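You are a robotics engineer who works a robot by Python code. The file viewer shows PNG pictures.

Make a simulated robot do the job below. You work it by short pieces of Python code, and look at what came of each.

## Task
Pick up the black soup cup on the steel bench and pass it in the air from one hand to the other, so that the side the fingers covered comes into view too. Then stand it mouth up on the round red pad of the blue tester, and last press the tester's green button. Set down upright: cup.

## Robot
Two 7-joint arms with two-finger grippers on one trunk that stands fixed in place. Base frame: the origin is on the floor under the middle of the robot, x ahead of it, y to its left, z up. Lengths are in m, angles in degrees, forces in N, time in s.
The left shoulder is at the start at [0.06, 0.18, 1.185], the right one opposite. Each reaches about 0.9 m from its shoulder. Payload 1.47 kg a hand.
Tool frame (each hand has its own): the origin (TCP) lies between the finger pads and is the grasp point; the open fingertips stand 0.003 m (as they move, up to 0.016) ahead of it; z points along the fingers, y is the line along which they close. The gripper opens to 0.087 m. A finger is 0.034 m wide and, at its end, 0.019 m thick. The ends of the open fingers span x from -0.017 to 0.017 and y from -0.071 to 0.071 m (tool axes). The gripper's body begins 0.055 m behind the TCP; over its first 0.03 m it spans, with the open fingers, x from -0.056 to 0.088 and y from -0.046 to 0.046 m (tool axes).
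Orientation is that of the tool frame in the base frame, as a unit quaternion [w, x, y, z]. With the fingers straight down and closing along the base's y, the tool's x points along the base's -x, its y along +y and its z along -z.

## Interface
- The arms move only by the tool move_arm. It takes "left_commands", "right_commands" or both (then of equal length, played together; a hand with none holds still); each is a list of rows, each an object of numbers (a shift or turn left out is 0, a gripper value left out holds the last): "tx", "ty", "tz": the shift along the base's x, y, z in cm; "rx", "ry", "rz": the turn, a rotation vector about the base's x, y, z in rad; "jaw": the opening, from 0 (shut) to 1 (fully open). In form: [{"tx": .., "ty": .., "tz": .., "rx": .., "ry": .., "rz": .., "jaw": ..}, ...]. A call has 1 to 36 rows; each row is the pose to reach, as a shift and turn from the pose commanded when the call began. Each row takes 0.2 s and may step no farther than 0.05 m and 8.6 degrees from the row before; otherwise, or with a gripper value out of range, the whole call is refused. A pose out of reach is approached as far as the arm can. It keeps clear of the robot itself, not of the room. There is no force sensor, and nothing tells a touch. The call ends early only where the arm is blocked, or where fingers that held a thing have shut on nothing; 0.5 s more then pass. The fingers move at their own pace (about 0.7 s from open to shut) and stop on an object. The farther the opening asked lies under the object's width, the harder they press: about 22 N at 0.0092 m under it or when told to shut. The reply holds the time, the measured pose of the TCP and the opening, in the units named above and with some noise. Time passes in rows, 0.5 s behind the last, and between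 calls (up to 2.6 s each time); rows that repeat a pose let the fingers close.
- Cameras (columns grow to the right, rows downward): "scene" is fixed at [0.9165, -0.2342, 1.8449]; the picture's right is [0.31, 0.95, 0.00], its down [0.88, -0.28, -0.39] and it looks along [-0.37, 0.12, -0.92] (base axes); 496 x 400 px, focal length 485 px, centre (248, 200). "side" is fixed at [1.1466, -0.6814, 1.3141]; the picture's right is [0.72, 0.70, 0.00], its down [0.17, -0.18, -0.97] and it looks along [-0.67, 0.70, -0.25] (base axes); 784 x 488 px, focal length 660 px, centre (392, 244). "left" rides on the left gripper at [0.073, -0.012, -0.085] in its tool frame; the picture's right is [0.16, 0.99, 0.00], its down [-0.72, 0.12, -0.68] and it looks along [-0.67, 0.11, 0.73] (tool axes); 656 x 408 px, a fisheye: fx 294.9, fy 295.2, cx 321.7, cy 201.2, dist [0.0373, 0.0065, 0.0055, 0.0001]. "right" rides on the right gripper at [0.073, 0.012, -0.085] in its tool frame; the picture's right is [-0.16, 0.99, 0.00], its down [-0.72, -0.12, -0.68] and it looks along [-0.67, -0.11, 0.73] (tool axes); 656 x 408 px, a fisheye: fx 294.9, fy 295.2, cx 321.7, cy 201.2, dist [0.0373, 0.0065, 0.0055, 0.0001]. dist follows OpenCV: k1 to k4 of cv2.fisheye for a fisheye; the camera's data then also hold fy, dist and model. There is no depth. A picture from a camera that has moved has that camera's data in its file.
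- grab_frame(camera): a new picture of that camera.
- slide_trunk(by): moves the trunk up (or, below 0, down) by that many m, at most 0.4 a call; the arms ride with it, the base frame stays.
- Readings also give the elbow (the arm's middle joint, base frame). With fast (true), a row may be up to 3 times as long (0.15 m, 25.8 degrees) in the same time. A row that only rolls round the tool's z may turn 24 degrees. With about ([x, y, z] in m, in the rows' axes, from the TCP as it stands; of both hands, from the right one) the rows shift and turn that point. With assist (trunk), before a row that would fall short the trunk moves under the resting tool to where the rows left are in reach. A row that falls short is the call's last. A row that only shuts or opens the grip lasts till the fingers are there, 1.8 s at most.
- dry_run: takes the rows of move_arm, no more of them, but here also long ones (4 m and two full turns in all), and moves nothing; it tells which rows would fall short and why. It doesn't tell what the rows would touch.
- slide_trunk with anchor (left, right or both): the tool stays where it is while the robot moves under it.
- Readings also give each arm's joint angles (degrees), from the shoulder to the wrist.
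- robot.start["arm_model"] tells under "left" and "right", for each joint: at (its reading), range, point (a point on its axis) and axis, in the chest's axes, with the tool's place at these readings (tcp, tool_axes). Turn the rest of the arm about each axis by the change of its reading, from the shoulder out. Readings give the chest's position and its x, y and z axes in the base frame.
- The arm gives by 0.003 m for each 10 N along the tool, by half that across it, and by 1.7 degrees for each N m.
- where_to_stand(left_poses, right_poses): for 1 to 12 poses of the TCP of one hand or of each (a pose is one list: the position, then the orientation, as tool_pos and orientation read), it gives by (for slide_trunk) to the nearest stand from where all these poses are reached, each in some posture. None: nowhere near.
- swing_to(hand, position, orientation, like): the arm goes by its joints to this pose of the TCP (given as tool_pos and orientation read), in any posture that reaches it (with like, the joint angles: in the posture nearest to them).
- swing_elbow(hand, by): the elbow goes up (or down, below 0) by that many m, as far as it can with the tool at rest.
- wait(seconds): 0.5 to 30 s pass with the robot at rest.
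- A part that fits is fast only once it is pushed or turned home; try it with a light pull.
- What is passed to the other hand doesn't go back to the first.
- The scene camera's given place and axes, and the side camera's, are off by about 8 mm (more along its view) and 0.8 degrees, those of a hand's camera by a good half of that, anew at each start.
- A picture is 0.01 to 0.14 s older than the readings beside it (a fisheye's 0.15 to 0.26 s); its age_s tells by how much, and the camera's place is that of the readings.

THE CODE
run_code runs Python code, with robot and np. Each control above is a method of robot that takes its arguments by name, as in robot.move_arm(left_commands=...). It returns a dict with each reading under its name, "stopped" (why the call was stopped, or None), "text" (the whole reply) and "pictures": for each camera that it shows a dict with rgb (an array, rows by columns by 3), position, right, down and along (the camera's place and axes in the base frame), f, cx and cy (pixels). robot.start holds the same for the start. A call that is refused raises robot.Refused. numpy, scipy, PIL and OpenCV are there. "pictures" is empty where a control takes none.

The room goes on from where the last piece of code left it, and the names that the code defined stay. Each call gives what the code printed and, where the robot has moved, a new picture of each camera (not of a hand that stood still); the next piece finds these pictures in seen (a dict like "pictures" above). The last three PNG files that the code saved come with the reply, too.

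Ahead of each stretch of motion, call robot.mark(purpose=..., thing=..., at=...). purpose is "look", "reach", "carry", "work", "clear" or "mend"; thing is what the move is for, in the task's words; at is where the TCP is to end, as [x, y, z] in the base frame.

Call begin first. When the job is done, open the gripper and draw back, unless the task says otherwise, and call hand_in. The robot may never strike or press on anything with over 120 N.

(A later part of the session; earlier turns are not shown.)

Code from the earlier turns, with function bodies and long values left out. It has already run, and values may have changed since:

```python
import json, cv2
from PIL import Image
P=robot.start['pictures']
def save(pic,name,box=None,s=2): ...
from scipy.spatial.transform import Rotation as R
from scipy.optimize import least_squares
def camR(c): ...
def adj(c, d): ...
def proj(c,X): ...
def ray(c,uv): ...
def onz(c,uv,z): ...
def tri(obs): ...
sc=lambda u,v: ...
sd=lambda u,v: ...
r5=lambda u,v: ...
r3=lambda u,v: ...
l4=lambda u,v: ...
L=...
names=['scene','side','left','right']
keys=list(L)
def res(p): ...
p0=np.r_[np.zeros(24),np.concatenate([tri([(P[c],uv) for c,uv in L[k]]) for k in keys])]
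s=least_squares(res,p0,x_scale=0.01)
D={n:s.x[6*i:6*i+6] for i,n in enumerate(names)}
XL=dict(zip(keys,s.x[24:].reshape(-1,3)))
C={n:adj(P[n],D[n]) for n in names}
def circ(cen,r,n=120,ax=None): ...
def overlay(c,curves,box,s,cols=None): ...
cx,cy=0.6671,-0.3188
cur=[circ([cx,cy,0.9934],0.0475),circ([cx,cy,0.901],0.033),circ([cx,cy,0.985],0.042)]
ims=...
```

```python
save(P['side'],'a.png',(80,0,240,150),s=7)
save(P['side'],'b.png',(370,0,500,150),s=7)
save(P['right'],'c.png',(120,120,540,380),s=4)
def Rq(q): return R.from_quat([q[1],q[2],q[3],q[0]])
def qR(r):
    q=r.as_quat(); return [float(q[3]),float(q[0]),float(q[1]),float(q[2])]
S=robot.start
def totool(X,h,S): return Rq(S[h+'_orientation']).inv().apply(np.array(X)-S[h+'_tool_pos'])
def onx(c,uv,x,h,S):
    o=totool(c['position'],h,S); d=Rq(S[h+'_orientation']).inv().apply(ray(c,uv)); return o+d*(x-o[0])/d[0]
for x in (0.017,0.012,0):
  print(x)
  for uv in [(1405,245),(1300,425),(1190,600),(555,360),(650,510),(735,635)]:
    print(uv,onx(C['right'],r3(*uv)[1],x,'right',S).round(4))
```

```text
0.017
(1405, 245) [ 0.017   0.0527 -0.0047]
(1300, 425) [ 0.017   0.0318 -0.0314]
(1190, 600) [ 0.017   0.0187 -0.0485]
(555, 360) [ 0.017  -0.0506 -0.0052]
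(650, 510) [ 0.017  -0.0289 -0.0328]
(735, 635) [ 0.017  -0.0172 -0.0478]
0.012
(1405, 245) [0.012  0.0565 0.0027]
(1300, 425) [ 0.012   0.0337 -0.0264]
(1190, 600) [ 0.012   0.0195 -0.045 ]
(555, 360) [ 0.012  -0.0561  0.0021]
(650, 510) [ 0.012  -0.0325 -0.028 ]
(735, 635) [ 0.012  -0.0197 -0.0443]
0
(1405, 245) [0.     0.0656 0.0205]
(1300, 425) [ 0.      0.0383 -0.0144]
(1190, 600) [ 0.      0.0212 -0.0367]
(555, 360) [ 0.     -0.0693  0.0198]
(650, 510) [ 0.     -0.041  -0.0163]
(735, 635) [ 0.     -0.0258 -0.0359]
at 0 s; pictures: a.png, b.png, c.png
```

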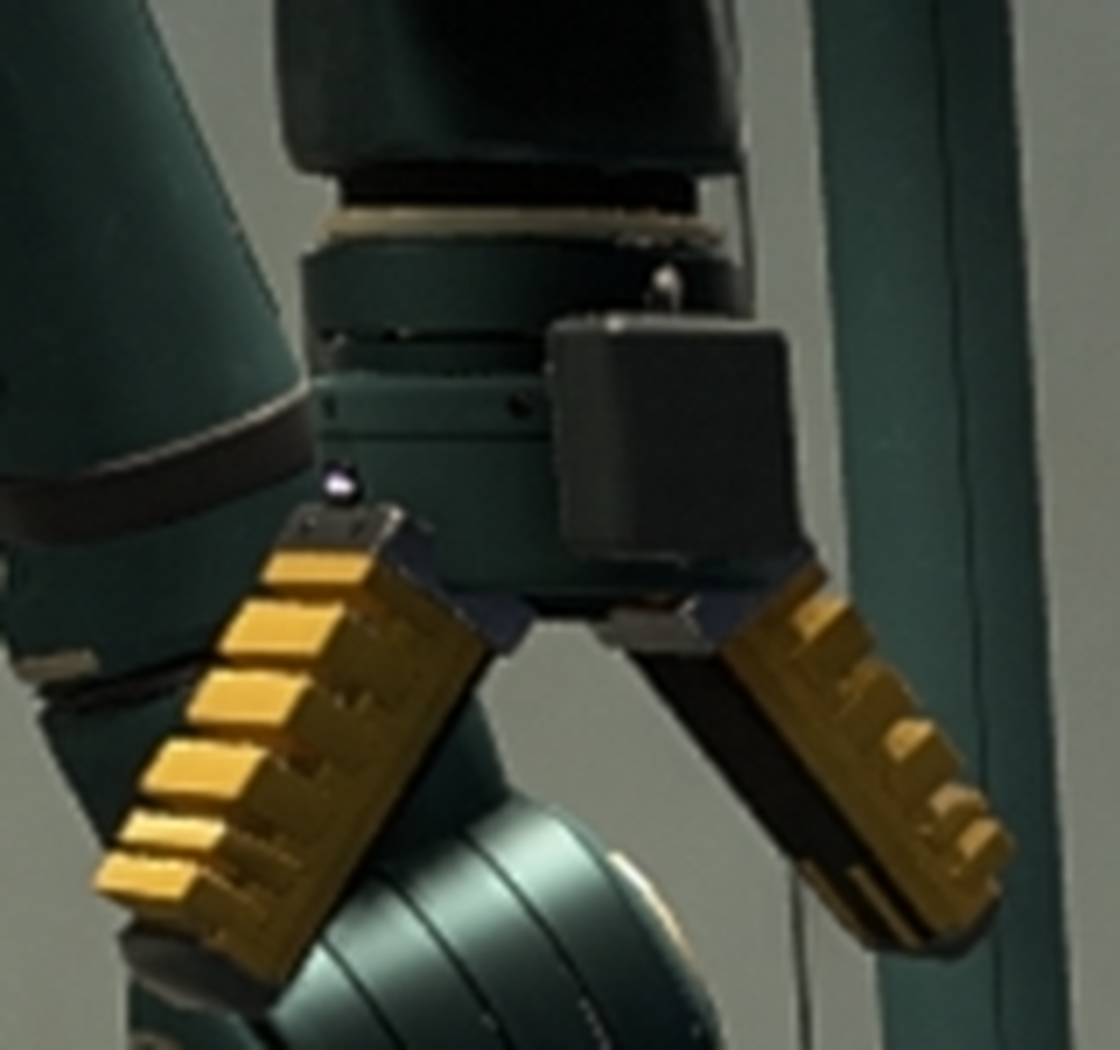

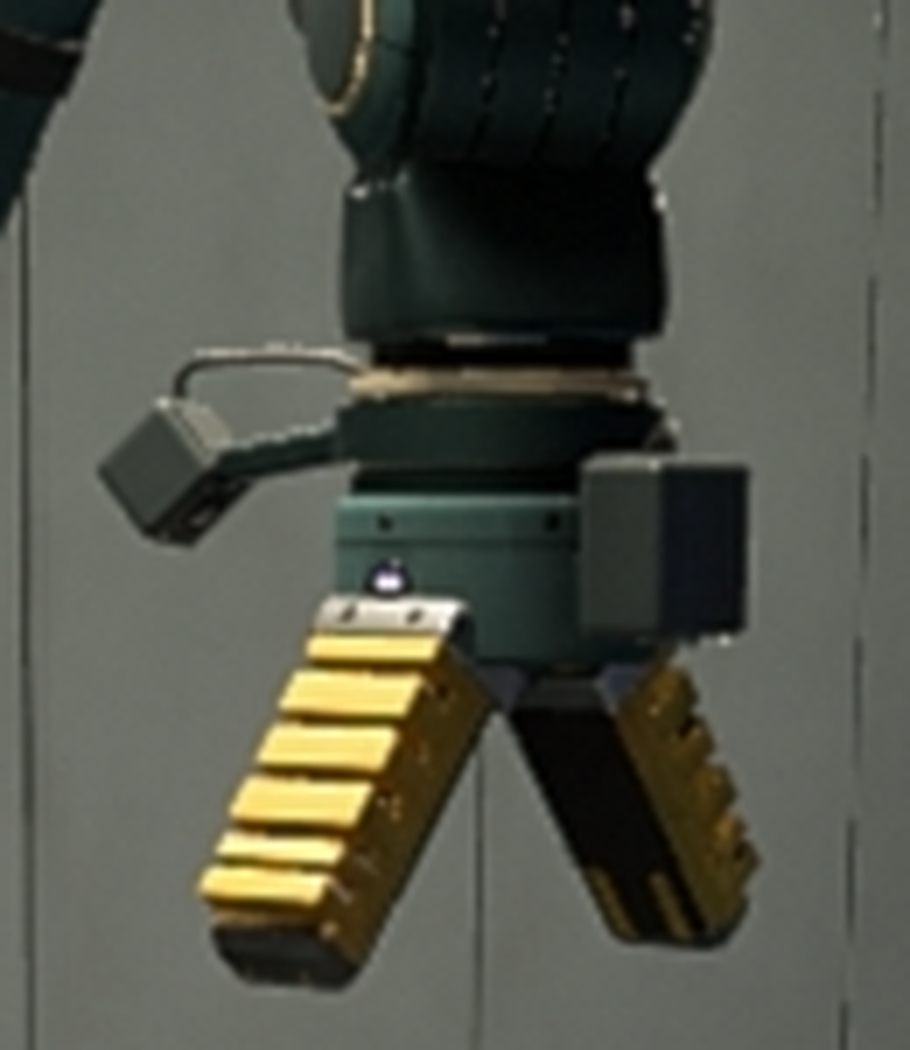

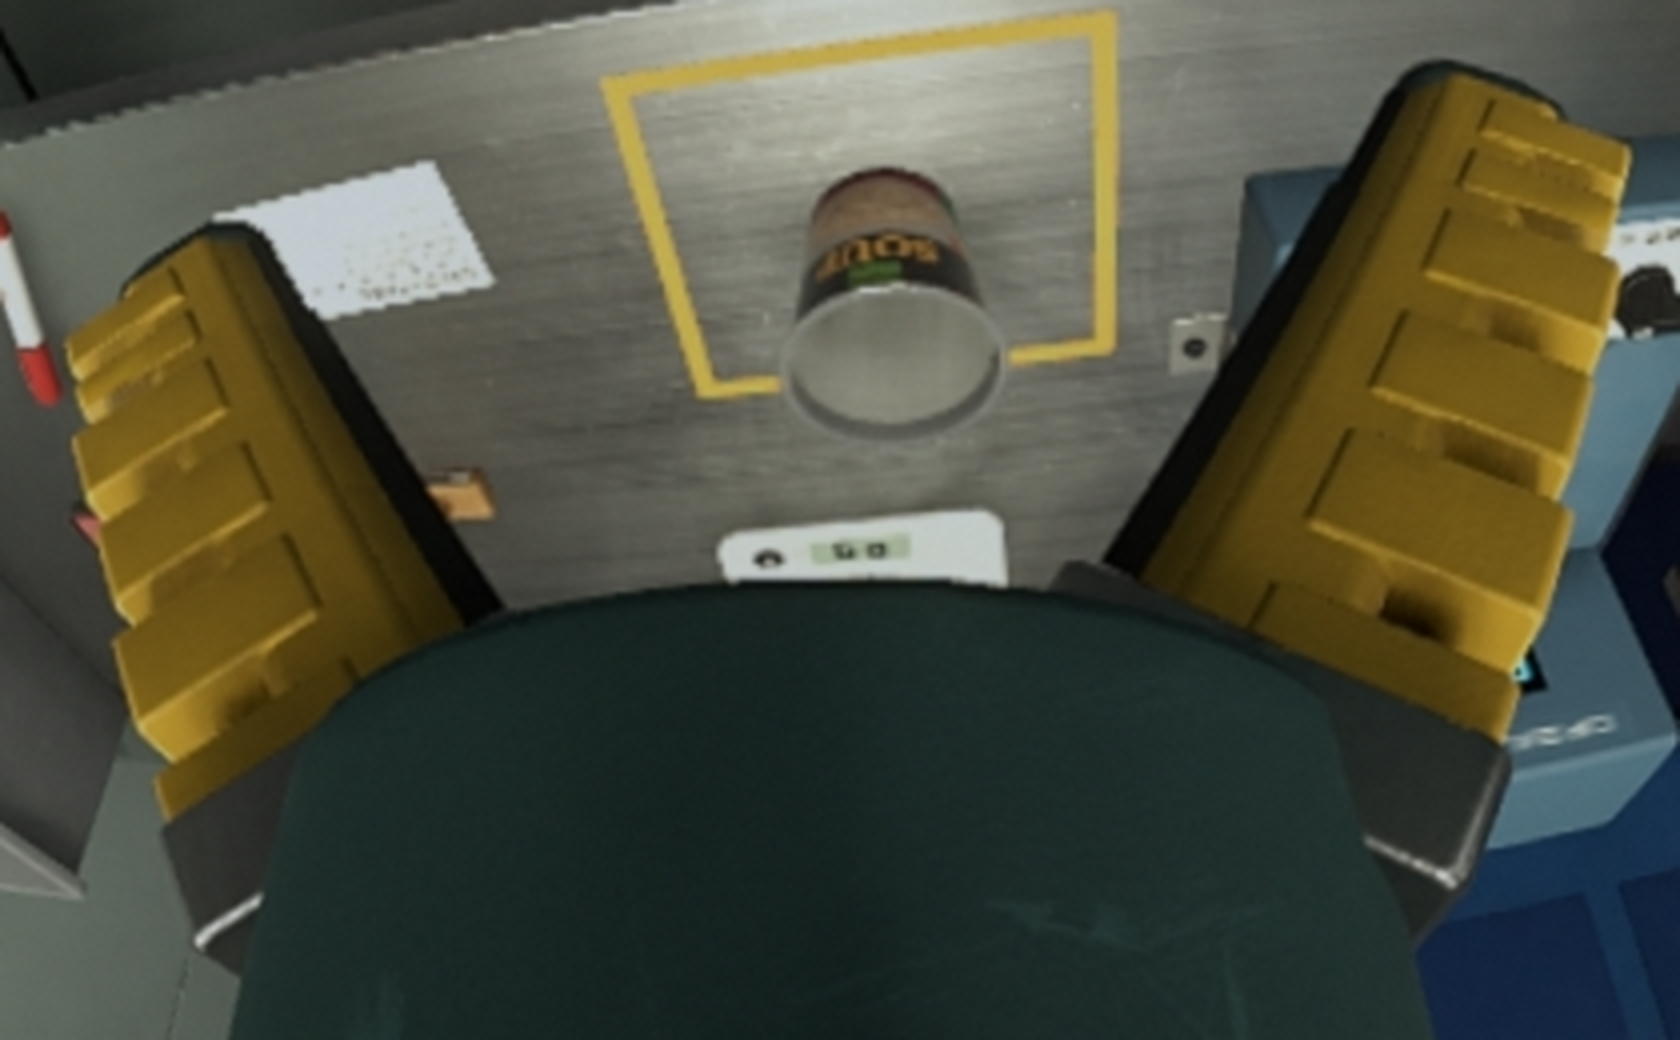

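```python
from scipy.spatial.transform import Slerp
R0=Rq([0,0,1,0])
def ori(roll=0,tilt=0,yaw=0):
    # tilt: fingers lean forward (+x); roll about base x; yaw about z
    return R.from_euler('z',yaw,degrees=True)*R.from_euler('x',roll,degrees=True)*R.from_euler('y',-tilt,degrees=True)*R0
cmd={'left':[np.array([0.4938,0.0885,1.2249]),R0],'right':[np.array([0.4036,-0.311,1.2432]),R0]}
def row(h,p,r,jaw=None):
    d=(np.array(p)-cmd[h][0])*100; v=(r*cmd[h][1].inv()).as_rotvec()
    o=dict(tx=d[0],ty=d[1],tz=d[2],rx=v[0],ry=v[1],rz=v[2]); o={k:float(x) for k,x in o.items()}
    if jaw is not None: o['jaw']=float(jaw)
    return o
RR=ori(roll=6); RL=ori(roll=-6,tilt=35)
print(RR.apply([0,0,1]),RL.apply([0,0,1]))
rim=np.array([0.6675,-0.319,0.996])
gR=np.array([0,-0.041,-0.015]); gL=np.array([0.004,0.040,-0.012])
H=np.array([0.63,-0.19,1.10])
pad=np.array([0.8365,-0.0237,0.963+0.095])
zl=RL.apply([0,0,1]); zr=RR.apply([0,0,1])
rr=[row('right',rim+gR-zr*.06,RR,.45),row('right',rim+gR,RR,0.1),row('right',H+gR,RR),row('right',H+gR,RR),row('right',H+gR,RR),row('right',H+gR,RR,.35),row('right',H+gR-zr*.06,RR),row('right',H+gR+[0,-.08,.08],RR),row('right',H+gR+[0,-.08,.08],RR),row('right',H+gR+[0,-.08,.08],RR)]
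ll=[row('left',*cmd['left']),row('left',*cmd['left']),row('left',H+gL-zl*.08,RL,.35),row('left',H+gL,RL),row('left',H+gL,RL,.1),row('left',H+gL,RL),row('left',H+gL,RL),row('left',H+gL,RL),row('left',pad+gL+[0,0,.03],RL),row('left',pad+gL,RL)]
print(robot.dry_run(left_commands=ll,right_commands=rr)['text'])
for t in (25,30,35,40):
    print(t,robot.dry_run(left_commands=[row('left',pad+gL,ori(-6,t,5))])['text'])
print(robot.dry_run(right_commands=[row('right',[0.71,-0.092,1.05],R0),row('right',[0.71,-0.092,0.98],R0)])['text'])
```

```text
[ 0.          0.10452846 -0.9945219 ] [ 0.57357644 -0.0856247  -0.81466464]
every row is in reach
25 left hand would fall short: row 1 (row 1: the arm is stretched; short by 0.016 m and 1.0 degrees; no clear posture reaches the last pose from here; it does with the tool turned by [3.0, -30.0, 3.0] degrees about the base axes; with assist the robot looks for a place from which the rows are in reach)
30 every row is in reach
35 every row is in reach
40 every row is in reach
every row is in reach
at 0 s; pictures: scene, side
```

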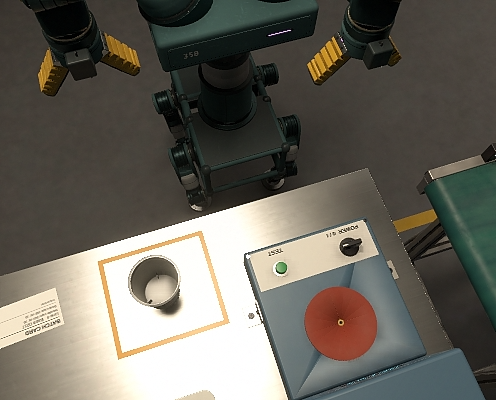

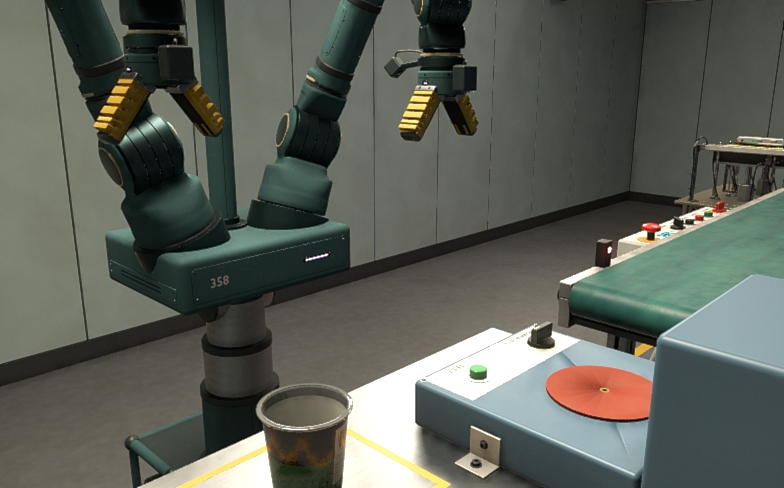

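```python
jawc={'left':1.0,'right':1.0}
def ease(t): return 0.5-0.5*np.cos(np.pi*np.clip(t,0,1))
def bez(pts,u):
    p=[np.array(a,float) for a in pts]
    while len(p)>1: p=[a*(1-u)+b*u for a,b in zip(p[:-1],p[1:])]
    return p[0]
def path(h,pts,r,n,jaw=None,rspan=(0,1),jspan=(0,1),start=None):
    p0,r0=cmd[h] if start is None else start
    us=np.linspace(0,1,200); B=np.array([bez([p0]+list(pts),u) for u in us])
    s=np.r_[0,np.cumsum(np.linalg.norm(np.diff(B,axis=0),axis=1))]; s=s/s[-1] if s[-1]>1e-9 else us
    v=(r*r0.inv()).as_rotvec(); out=[]
    for i in range(1,n+1):
        t=i/n; u=np.interp(ease(t),s,us)
        j=None if jaw is None else jawc[h]+(jaw-jawc[h])*np.clip((t-jspan[0])/(jspan[1]-jspan[0]),0,1)
        out.append((bez([p0]+list(pts),u),R.from_rotvec(v*ease((t-rspan[0])/(rspan[1]-rspan[0])))*r0,j))
    return out
def go(left=None,right=None,dry=False):
    global S
    kw={}
    for h,p in (('left',left),('right',right)):
        if p: kw[h+'_commands']=[row(h,*a) for a in p]
    if dry:
        t=robot.dry_run(**kw)['text']; print(t); return t
    S=robot.move_arm(**kw)
    for h,p in (('left',left),('right',right)):
        if p:
            if S['stopped']: cmd[h]=[np.array(S[h+'_tool_pos']),Rq(S[h+'_orientation'])]
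            else: cmd[h]=[np.array(p[-1][0]),p[-1][1]]
            js=[a[2] for a in p if a[2] is not None]
            if js: jawc[h]=js[-1]
    print(S['stopped']); print(S['text']); return S
pre=rim+gR-zr*0.055
robot.mark(purpose='reach',thing='black soup cup',at=[float(x) for x in rim+gR])
go(right=path('right',[pre-zr*0.13,pre],RR,13,jaw=0.42,jspan=(0.2,0.8)))
print(pre)
```

```text
None
t: 3.0
left_tool_pos: [0.4942, 0.0887, 1.2249]
left_orientation: [0.001, 0.001, 1.0, 0.0]
left_grip_width: 0.087
left_joint angles: [-21.2, 19.7, -0.4, 101.8, -20.2, 67.3, 30.1]
left_elbow: [0.2053, 0.2368, 1.5153]
right_tool_pos: [0.6673, -0.3655, 1.0358]
right_orientation: [0.0, -0.001, 0.999, 0.05]
right_grip_width: 0.0384
right_joint angles: [14.6, 51.1, -3.5, 60.7, -12.2, 64.7, -11.9]
right_elbow: [0.357, -0.323, 1.3434]
right joints allow a turn about the tool's z of: [210.0, -180.0]
trunk travel left (down, up): [-0.184, 0.046]
chest position: [0.0305, -0.0006, 1.1837]
chest axes: [[1.0, 0.0, -0.0001], [0.0, 1.0, 0.0], [0.0001, 0.0, 1.0]]
[ 0.6675     -0.36574907  1.0356987 ]
at 3 s; pictures: scene, right, side
```

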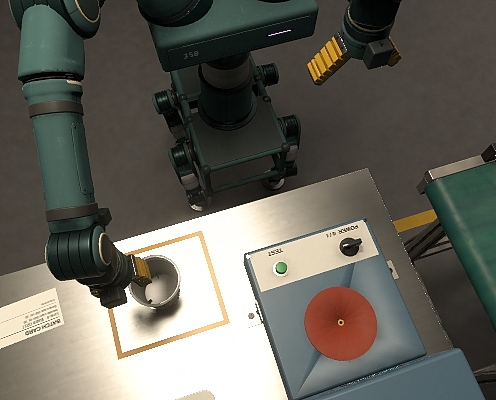

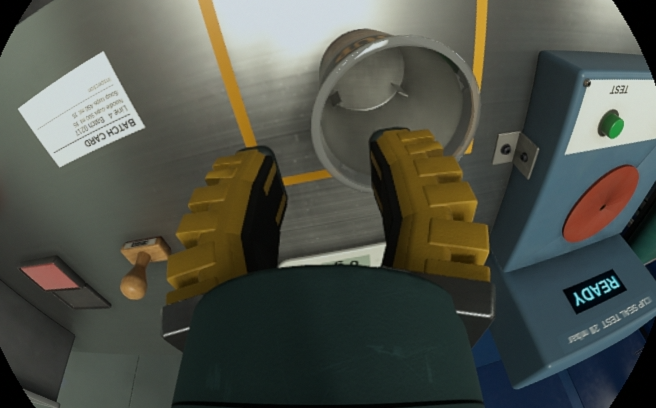

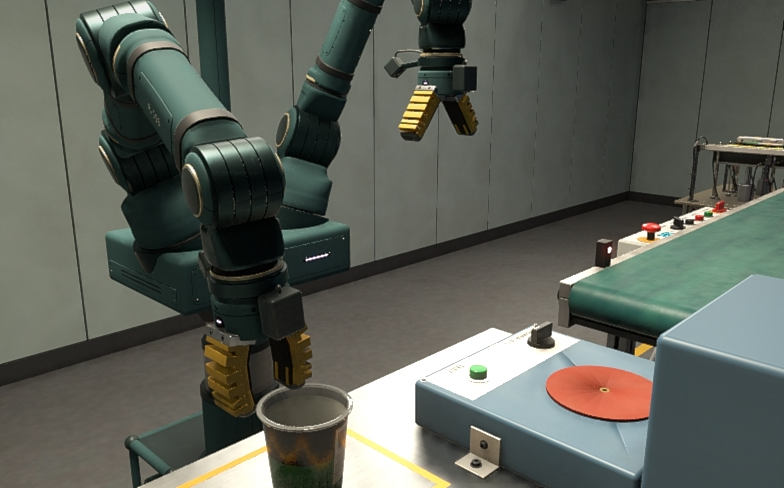

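```python
P1=dict(seen); S1=S
c=adj(P1['right'],D['right'])
cur=[circ([0.6675,-0.319,0.9945],0.0468),circ([0.6675,-0.319,0.901],0.033),np.array([XL[k] for k in keys])]
Image.fromarray(overlay(c,cur,(240,10,540,250),5)).save('a.png')
save(P1['right'],'b.png',(456,40,656,260),s=6)
save(P1['right'],'c.png',(0,30,300,230),s=4)
```

```text
at 3 s; pictures: a.png, b.png, c.png
```

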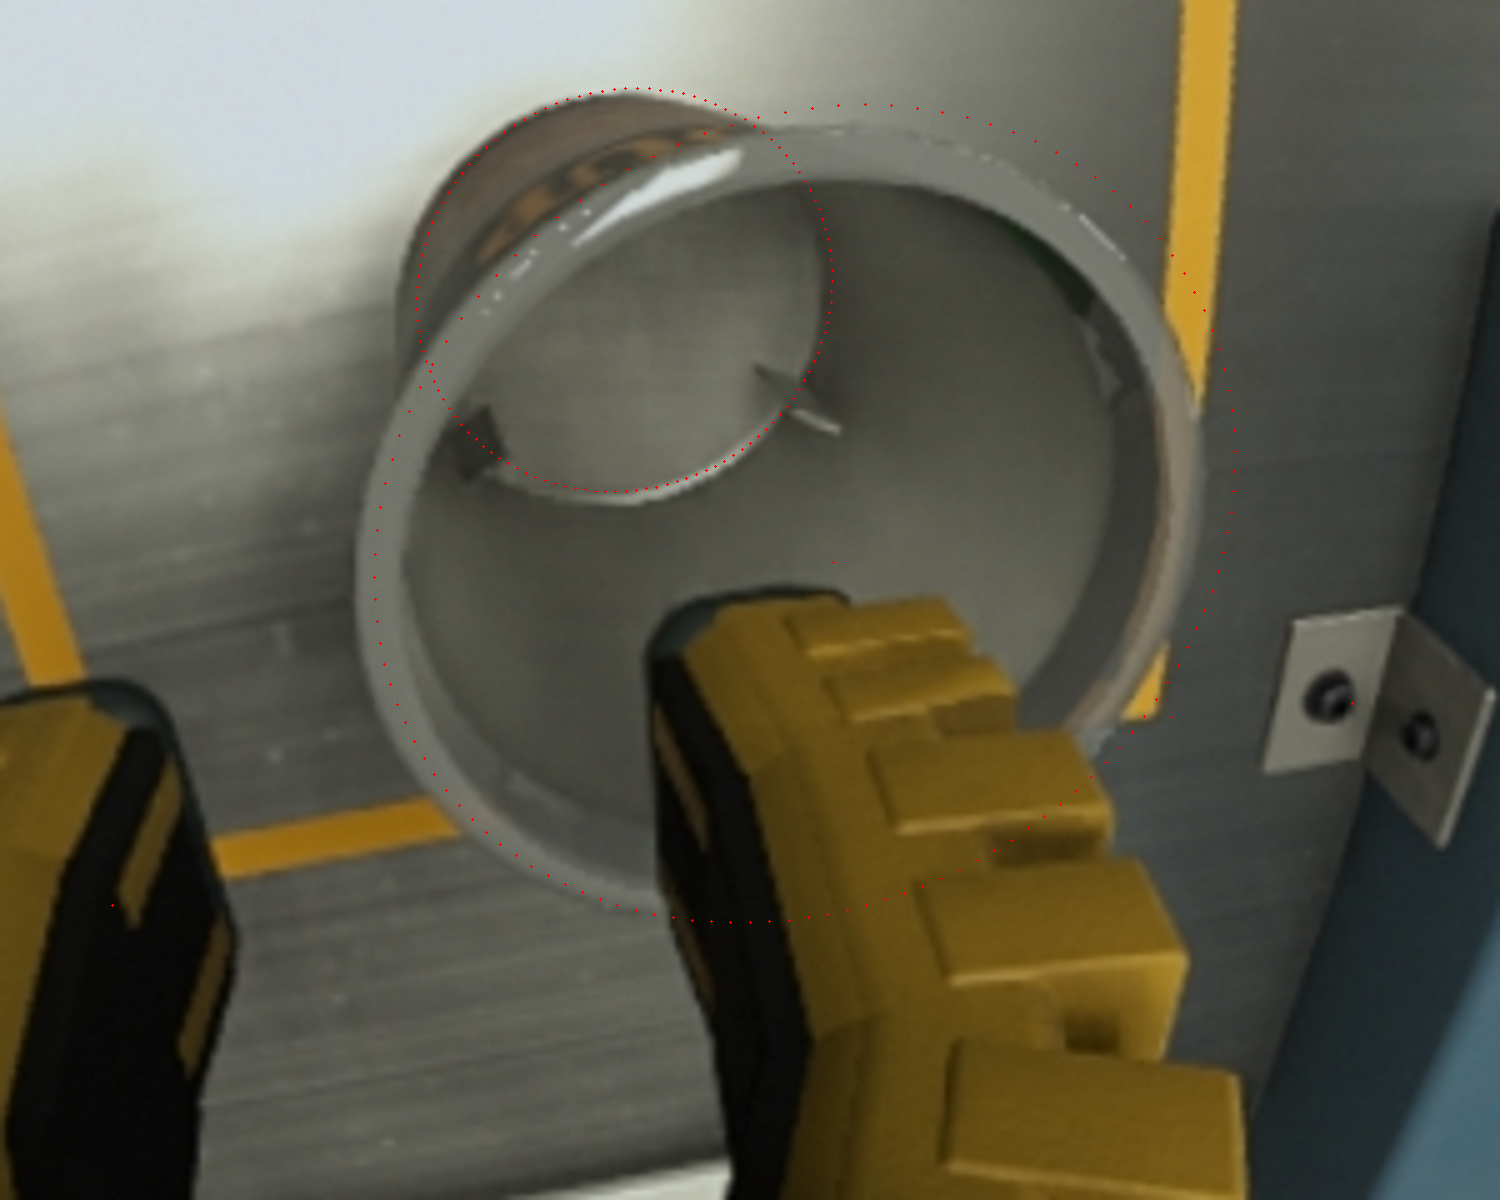

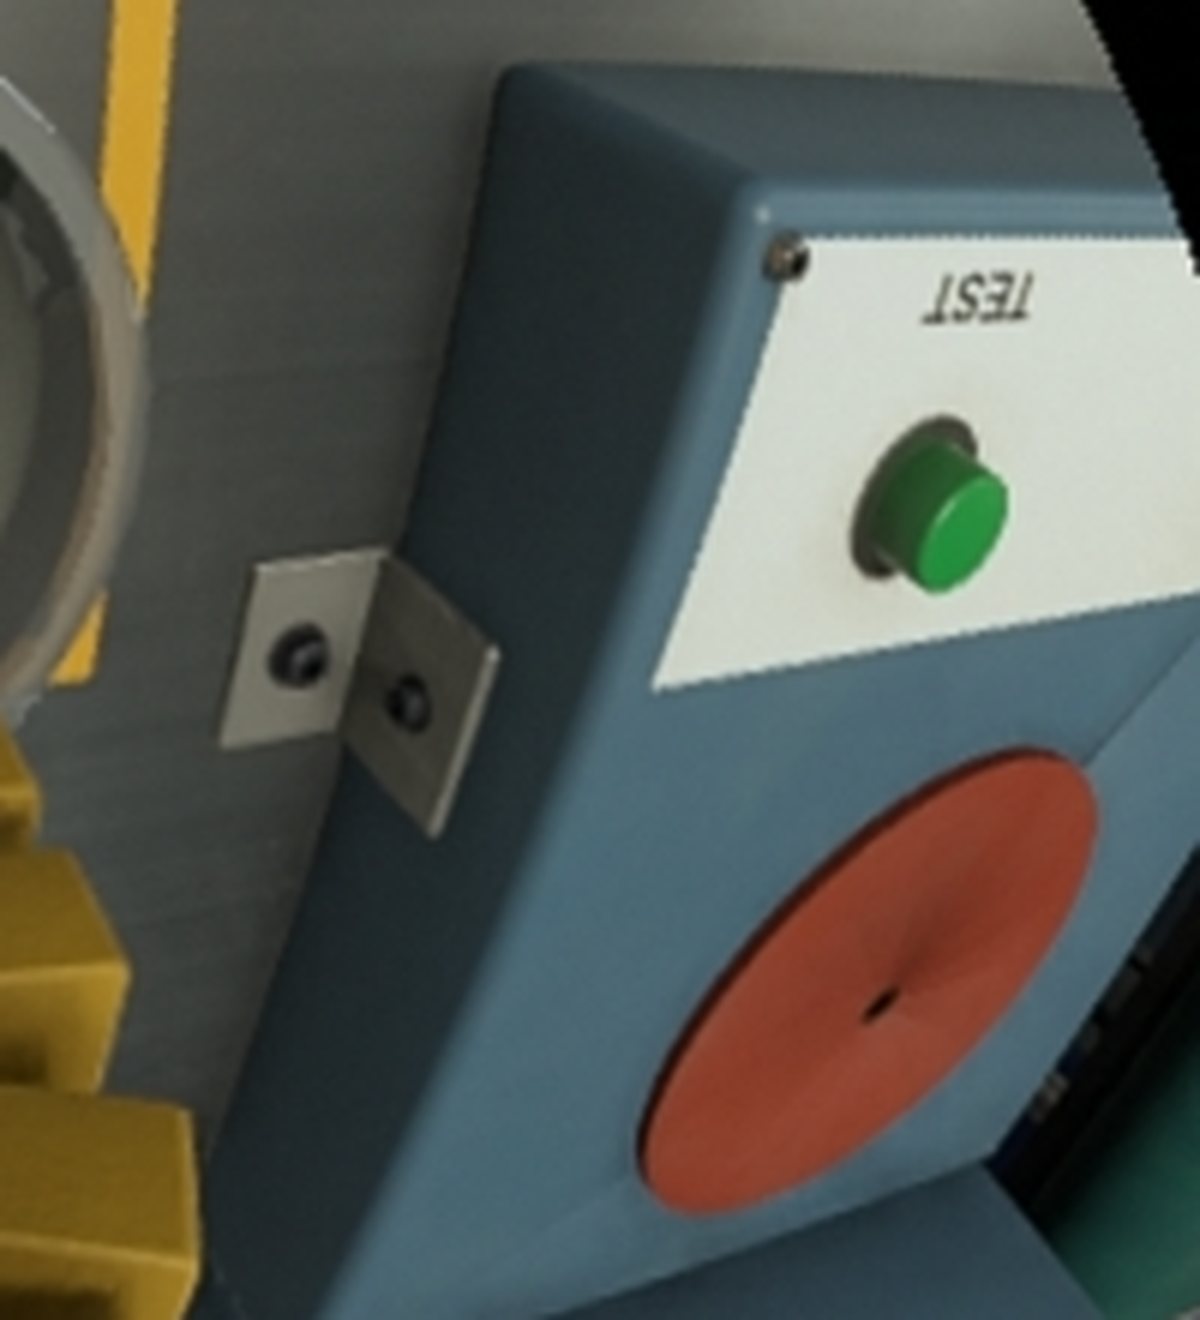

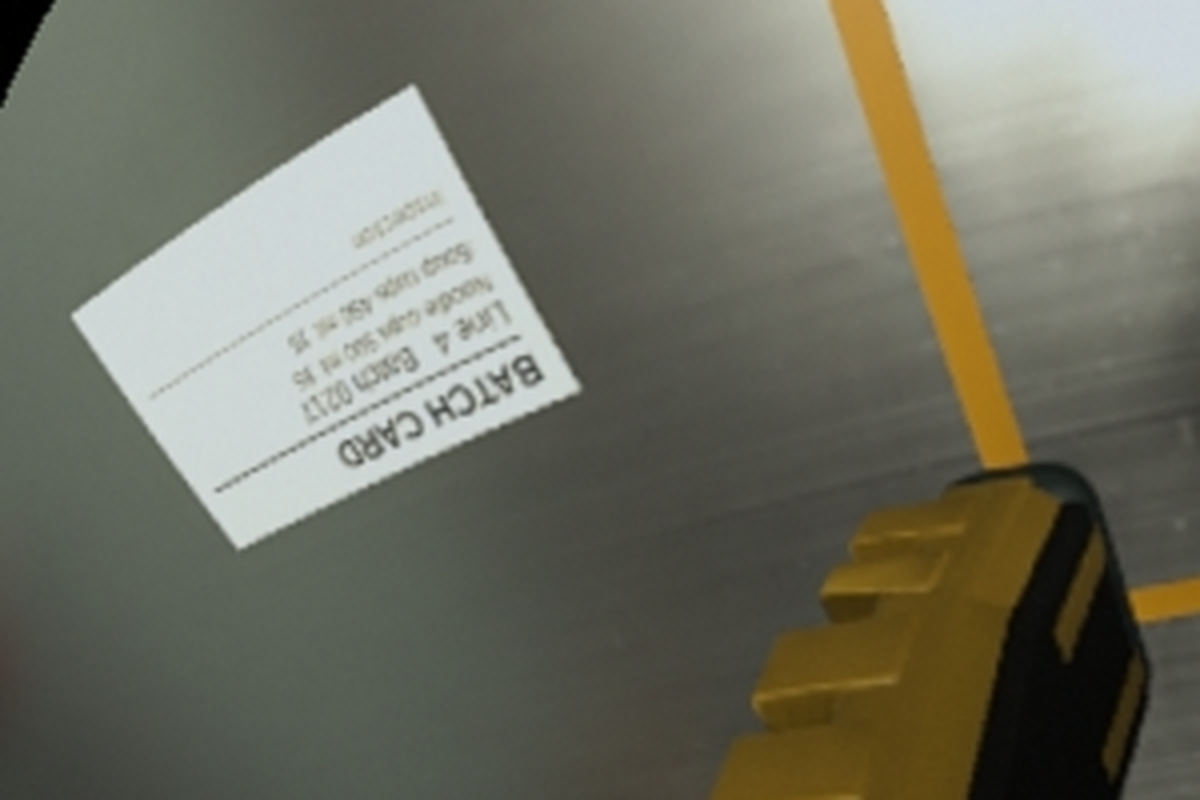

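```python
V={'scene':(P['scene'],'scene'),'side':(P['side'],'side'),'left':(P['left'],'left'),'right':(P['right'],'right'),'r1':(P1['right'],'right')}
a5=lambda u,v:('r1',(240+u/5,10+v/5)); b6=lambda u,v:('r1',(456+u/6,40+v/6)); c4=lambda u,v:('r1',(u/4,30+v/4))
L.pop('rimC',None)
L['sqC'].append(a5(1156,719)); L['screwR'].append(a5(1337,699)); L['pad'].append(b6(881,1005)); L['button'].append(b6(963,532))
L['card1'].append(c4(414,84)); L['card2'].append(c4(583,391))
L['panelFR']=[sc(785,877),sd(731,359),b6(652,692)]
rimpts=[a5(*p) for p in [(355,580),(372,470),(420,360),(520,245),(850,122),(1000,160),(1130,260),(1203,460),(1180,620),(1100,750),(600,903),(470,840),(385,720)]]
rimpts+=[('side',(235+(u-700)/5,348+v/5)) for u,v in [(803,320),(1291,285)]]+[('scene',(105+u/7,235+v/7)) for u,v in [(160,335),(528,305),(360,138)]]
sym=[(a5(133,927),a5(706,848)),(a5(65,860),a5(752,773))]
def bundle():
    global D,XL,C,keys
    keys=list(L)
    def res(p):
        Cv={n:adj(c,p[6*names.index(k):6*names.index(k)+6]) for n,(c,k) in V.items()}
        X=p[24:24+3*len(keys)].reshape(-1,3); e=p[24+3*len(keys):]; r=[]
        for j,k in enumerate(keys):
            for c,uv in L[k]: r+=list((proj(Cv[c],X[j])[0]-uv)/(0.5 if c in('scene','side') else 0.7))
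        for i,n in enumerate(names):
            s=1 if i<2 else .55
            r+=list(p[6*i:6*i+3]/(np.array([.005,.005,.008])*s))+list(p[6*i+3:6*i+6]/(np.radians(.5)*s))
        zs=[X[keys.index(k)][2] for k in ['sqA','sqB','sqC','sqD','corner','card1','card2']]
        r+=list((np.array(zs)-np.mean(zs))/.0007)
        for c,uv in rimpts: r.append((np.linalg.norm(onz(Cv[c],uv,e[2])[:2]-e[:2])-e[3])/.0007)
        r+=list((proj(Cv['side'],e[:3])[0]-np.array(sd(224,377.5)[1]))/1.0)
        for i,((c,uv),(c2,uv2)) in enumerate(sym):
            q=e[4+3*i:7+3*i]; Rt=Rq(S1['right_orientation'])
            r+=list((proj(Cv[c],Rt.apply(q*[1,-1,1])+S1['right_tool_pos'])[0]-uv)/1.5)+list((proj(Cv[c],Rt.apply(q)+S1['right_tool_pos'])[0]-uv2)/1.5)
        return np.array(r)
    p0=np.r_[np.concatenate([D[n] for n in names]),np.concatenate([tri([(V[c][0],uv) for c,uv in L[k]]) for k in keys]),[0.6675,-0.321,0.994,0.046],[.008,.02,0],[.012,.02,0]]
    s=least_squares(res,p0,x_scale=0.01); print(s.cost,len(s.fun))
    D={n:s.x[6*i:6*i+6] for i,n in enumerate(names)}
    for n in names: print(n,D[n][:3].round(4),np.degrees(D[n][3:]).round(2))
    XL=dict(zip(keys,s.x[24:24+3*len(keys)].reshape(-1,3)))
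    for k in keys: print(k,XL[k].round(4))
    print(s.x[24+3*len(keys):].round(4))
    C={n:adj(P[n],D[n]) for n in names}
bundle()
```

```text
17.801750538035865 143
scene [ 0.0024 -0.0021 -0.0064] [ 0.09  0.48 -0.16]
side [-0.0029  0.0042 -0.0016] [-0.04 -0.16  0.25]
left [ 0.0025 -0.0003  0.0046] [-0.    0.41 -0.12]
right [-0.0014  0.0013 -0.0039] [ 0.44 -0.29  0.01]
sqA [ 0.5691 -0.4308  0.8959]
sqB [ 0.5696 -0.2108  0.8958]
sqC [ 0.7688 -0.2113  0.8959]
sqD [ 0.7679 -0.4301  0.8959]
corner [0.5413 0.1775 0.8958]
screwR [ 0.7679 -0.1682  0.9016]
pad [ 0.8385 -0.0221  0.9585]
button [ 0.7112 -0.0912  0.9673]
card1 [ 0.5965 -0.5199  0.8956]
card2 [ 0.6725 -0.5141  0.8959]
panelFL [0.7426 0.0979 0.9555]
panelFR [ 0.7421 -0.1406  0.956 ]
[ 0.6692 -0.3207  0.9917  0.0476  0.0104  0.0203 -0.0097  0.0163  0.0237
 -0.0091]
at 3 s; pictures: none, as the robot has not moved
```

```python
G=np.array([0.6688,-0.3620,0.978])
robot.mark(purpose='reach',thing='black soup cup',at=[float(x) for x in G])
p=path('right',[G],RR,5)
p+=[(G,RR,0.0)]
go(right=p)
```

```text
None
t: 5.2
left_tool_pos: [0.494, 0.0887, 1.2249]
left_orientation: [0.001, 0.001, 1.0, 0.0]
left_grip_width: 0.087
left_joint angles: [-21.2, 19.7, -0.4, 101.8, -20.2, 67.3, 30.1]
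left_elbow: [0.2053, 0.2368, 1.5153]
right_tool_pos: [0.669, -0.363, 0.9787]
right_orientation: [0.001, -0.001, 0.999, 0.054]
right_grip_width: 0.0001
right_joint angles: [16.2, 55.9, -3.4, 60.8, -12.0, 59.4, -12.4]
right_elbow: [0.3682, -0.3267, 1.3153]
right joints allow a turn about the tool's z of: [210.0, -180.0]
trunk travel left (down, up): [-0.184, 0.046]
chest position: [0.0303, -0.0006, 1.1837]
chest axes: [[1.0, 0.0, 0.0001], [0.0, 1.0, 0.0], [-0.0001, 0.0, 1.0]]
at 5 s; pictures: scene, right, side
```

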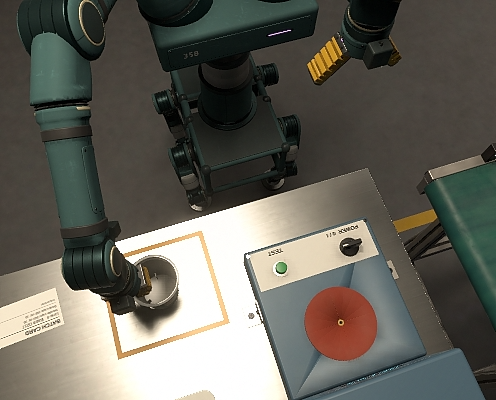

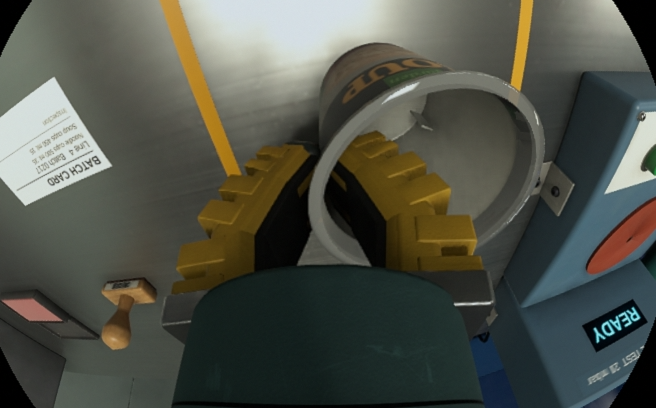

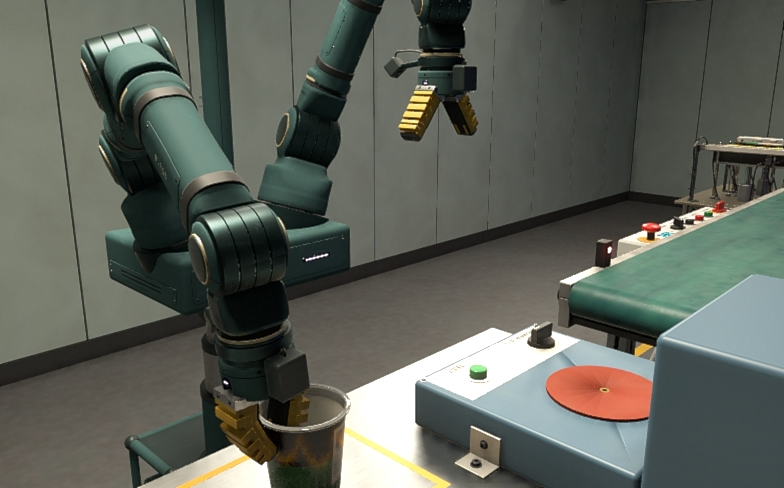

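```python
P2=dict(seen); S2=S
save(P2['right'],'a.png',(150,20,570,320),s=4)
save(P2['side'],'b.png',(195,320,375,488),s=7)
save(P1['side'],'c.png',(185,280,365,448),s=7)
```

```text
at 5 s; pictures: a.png, b.png, c.png
```

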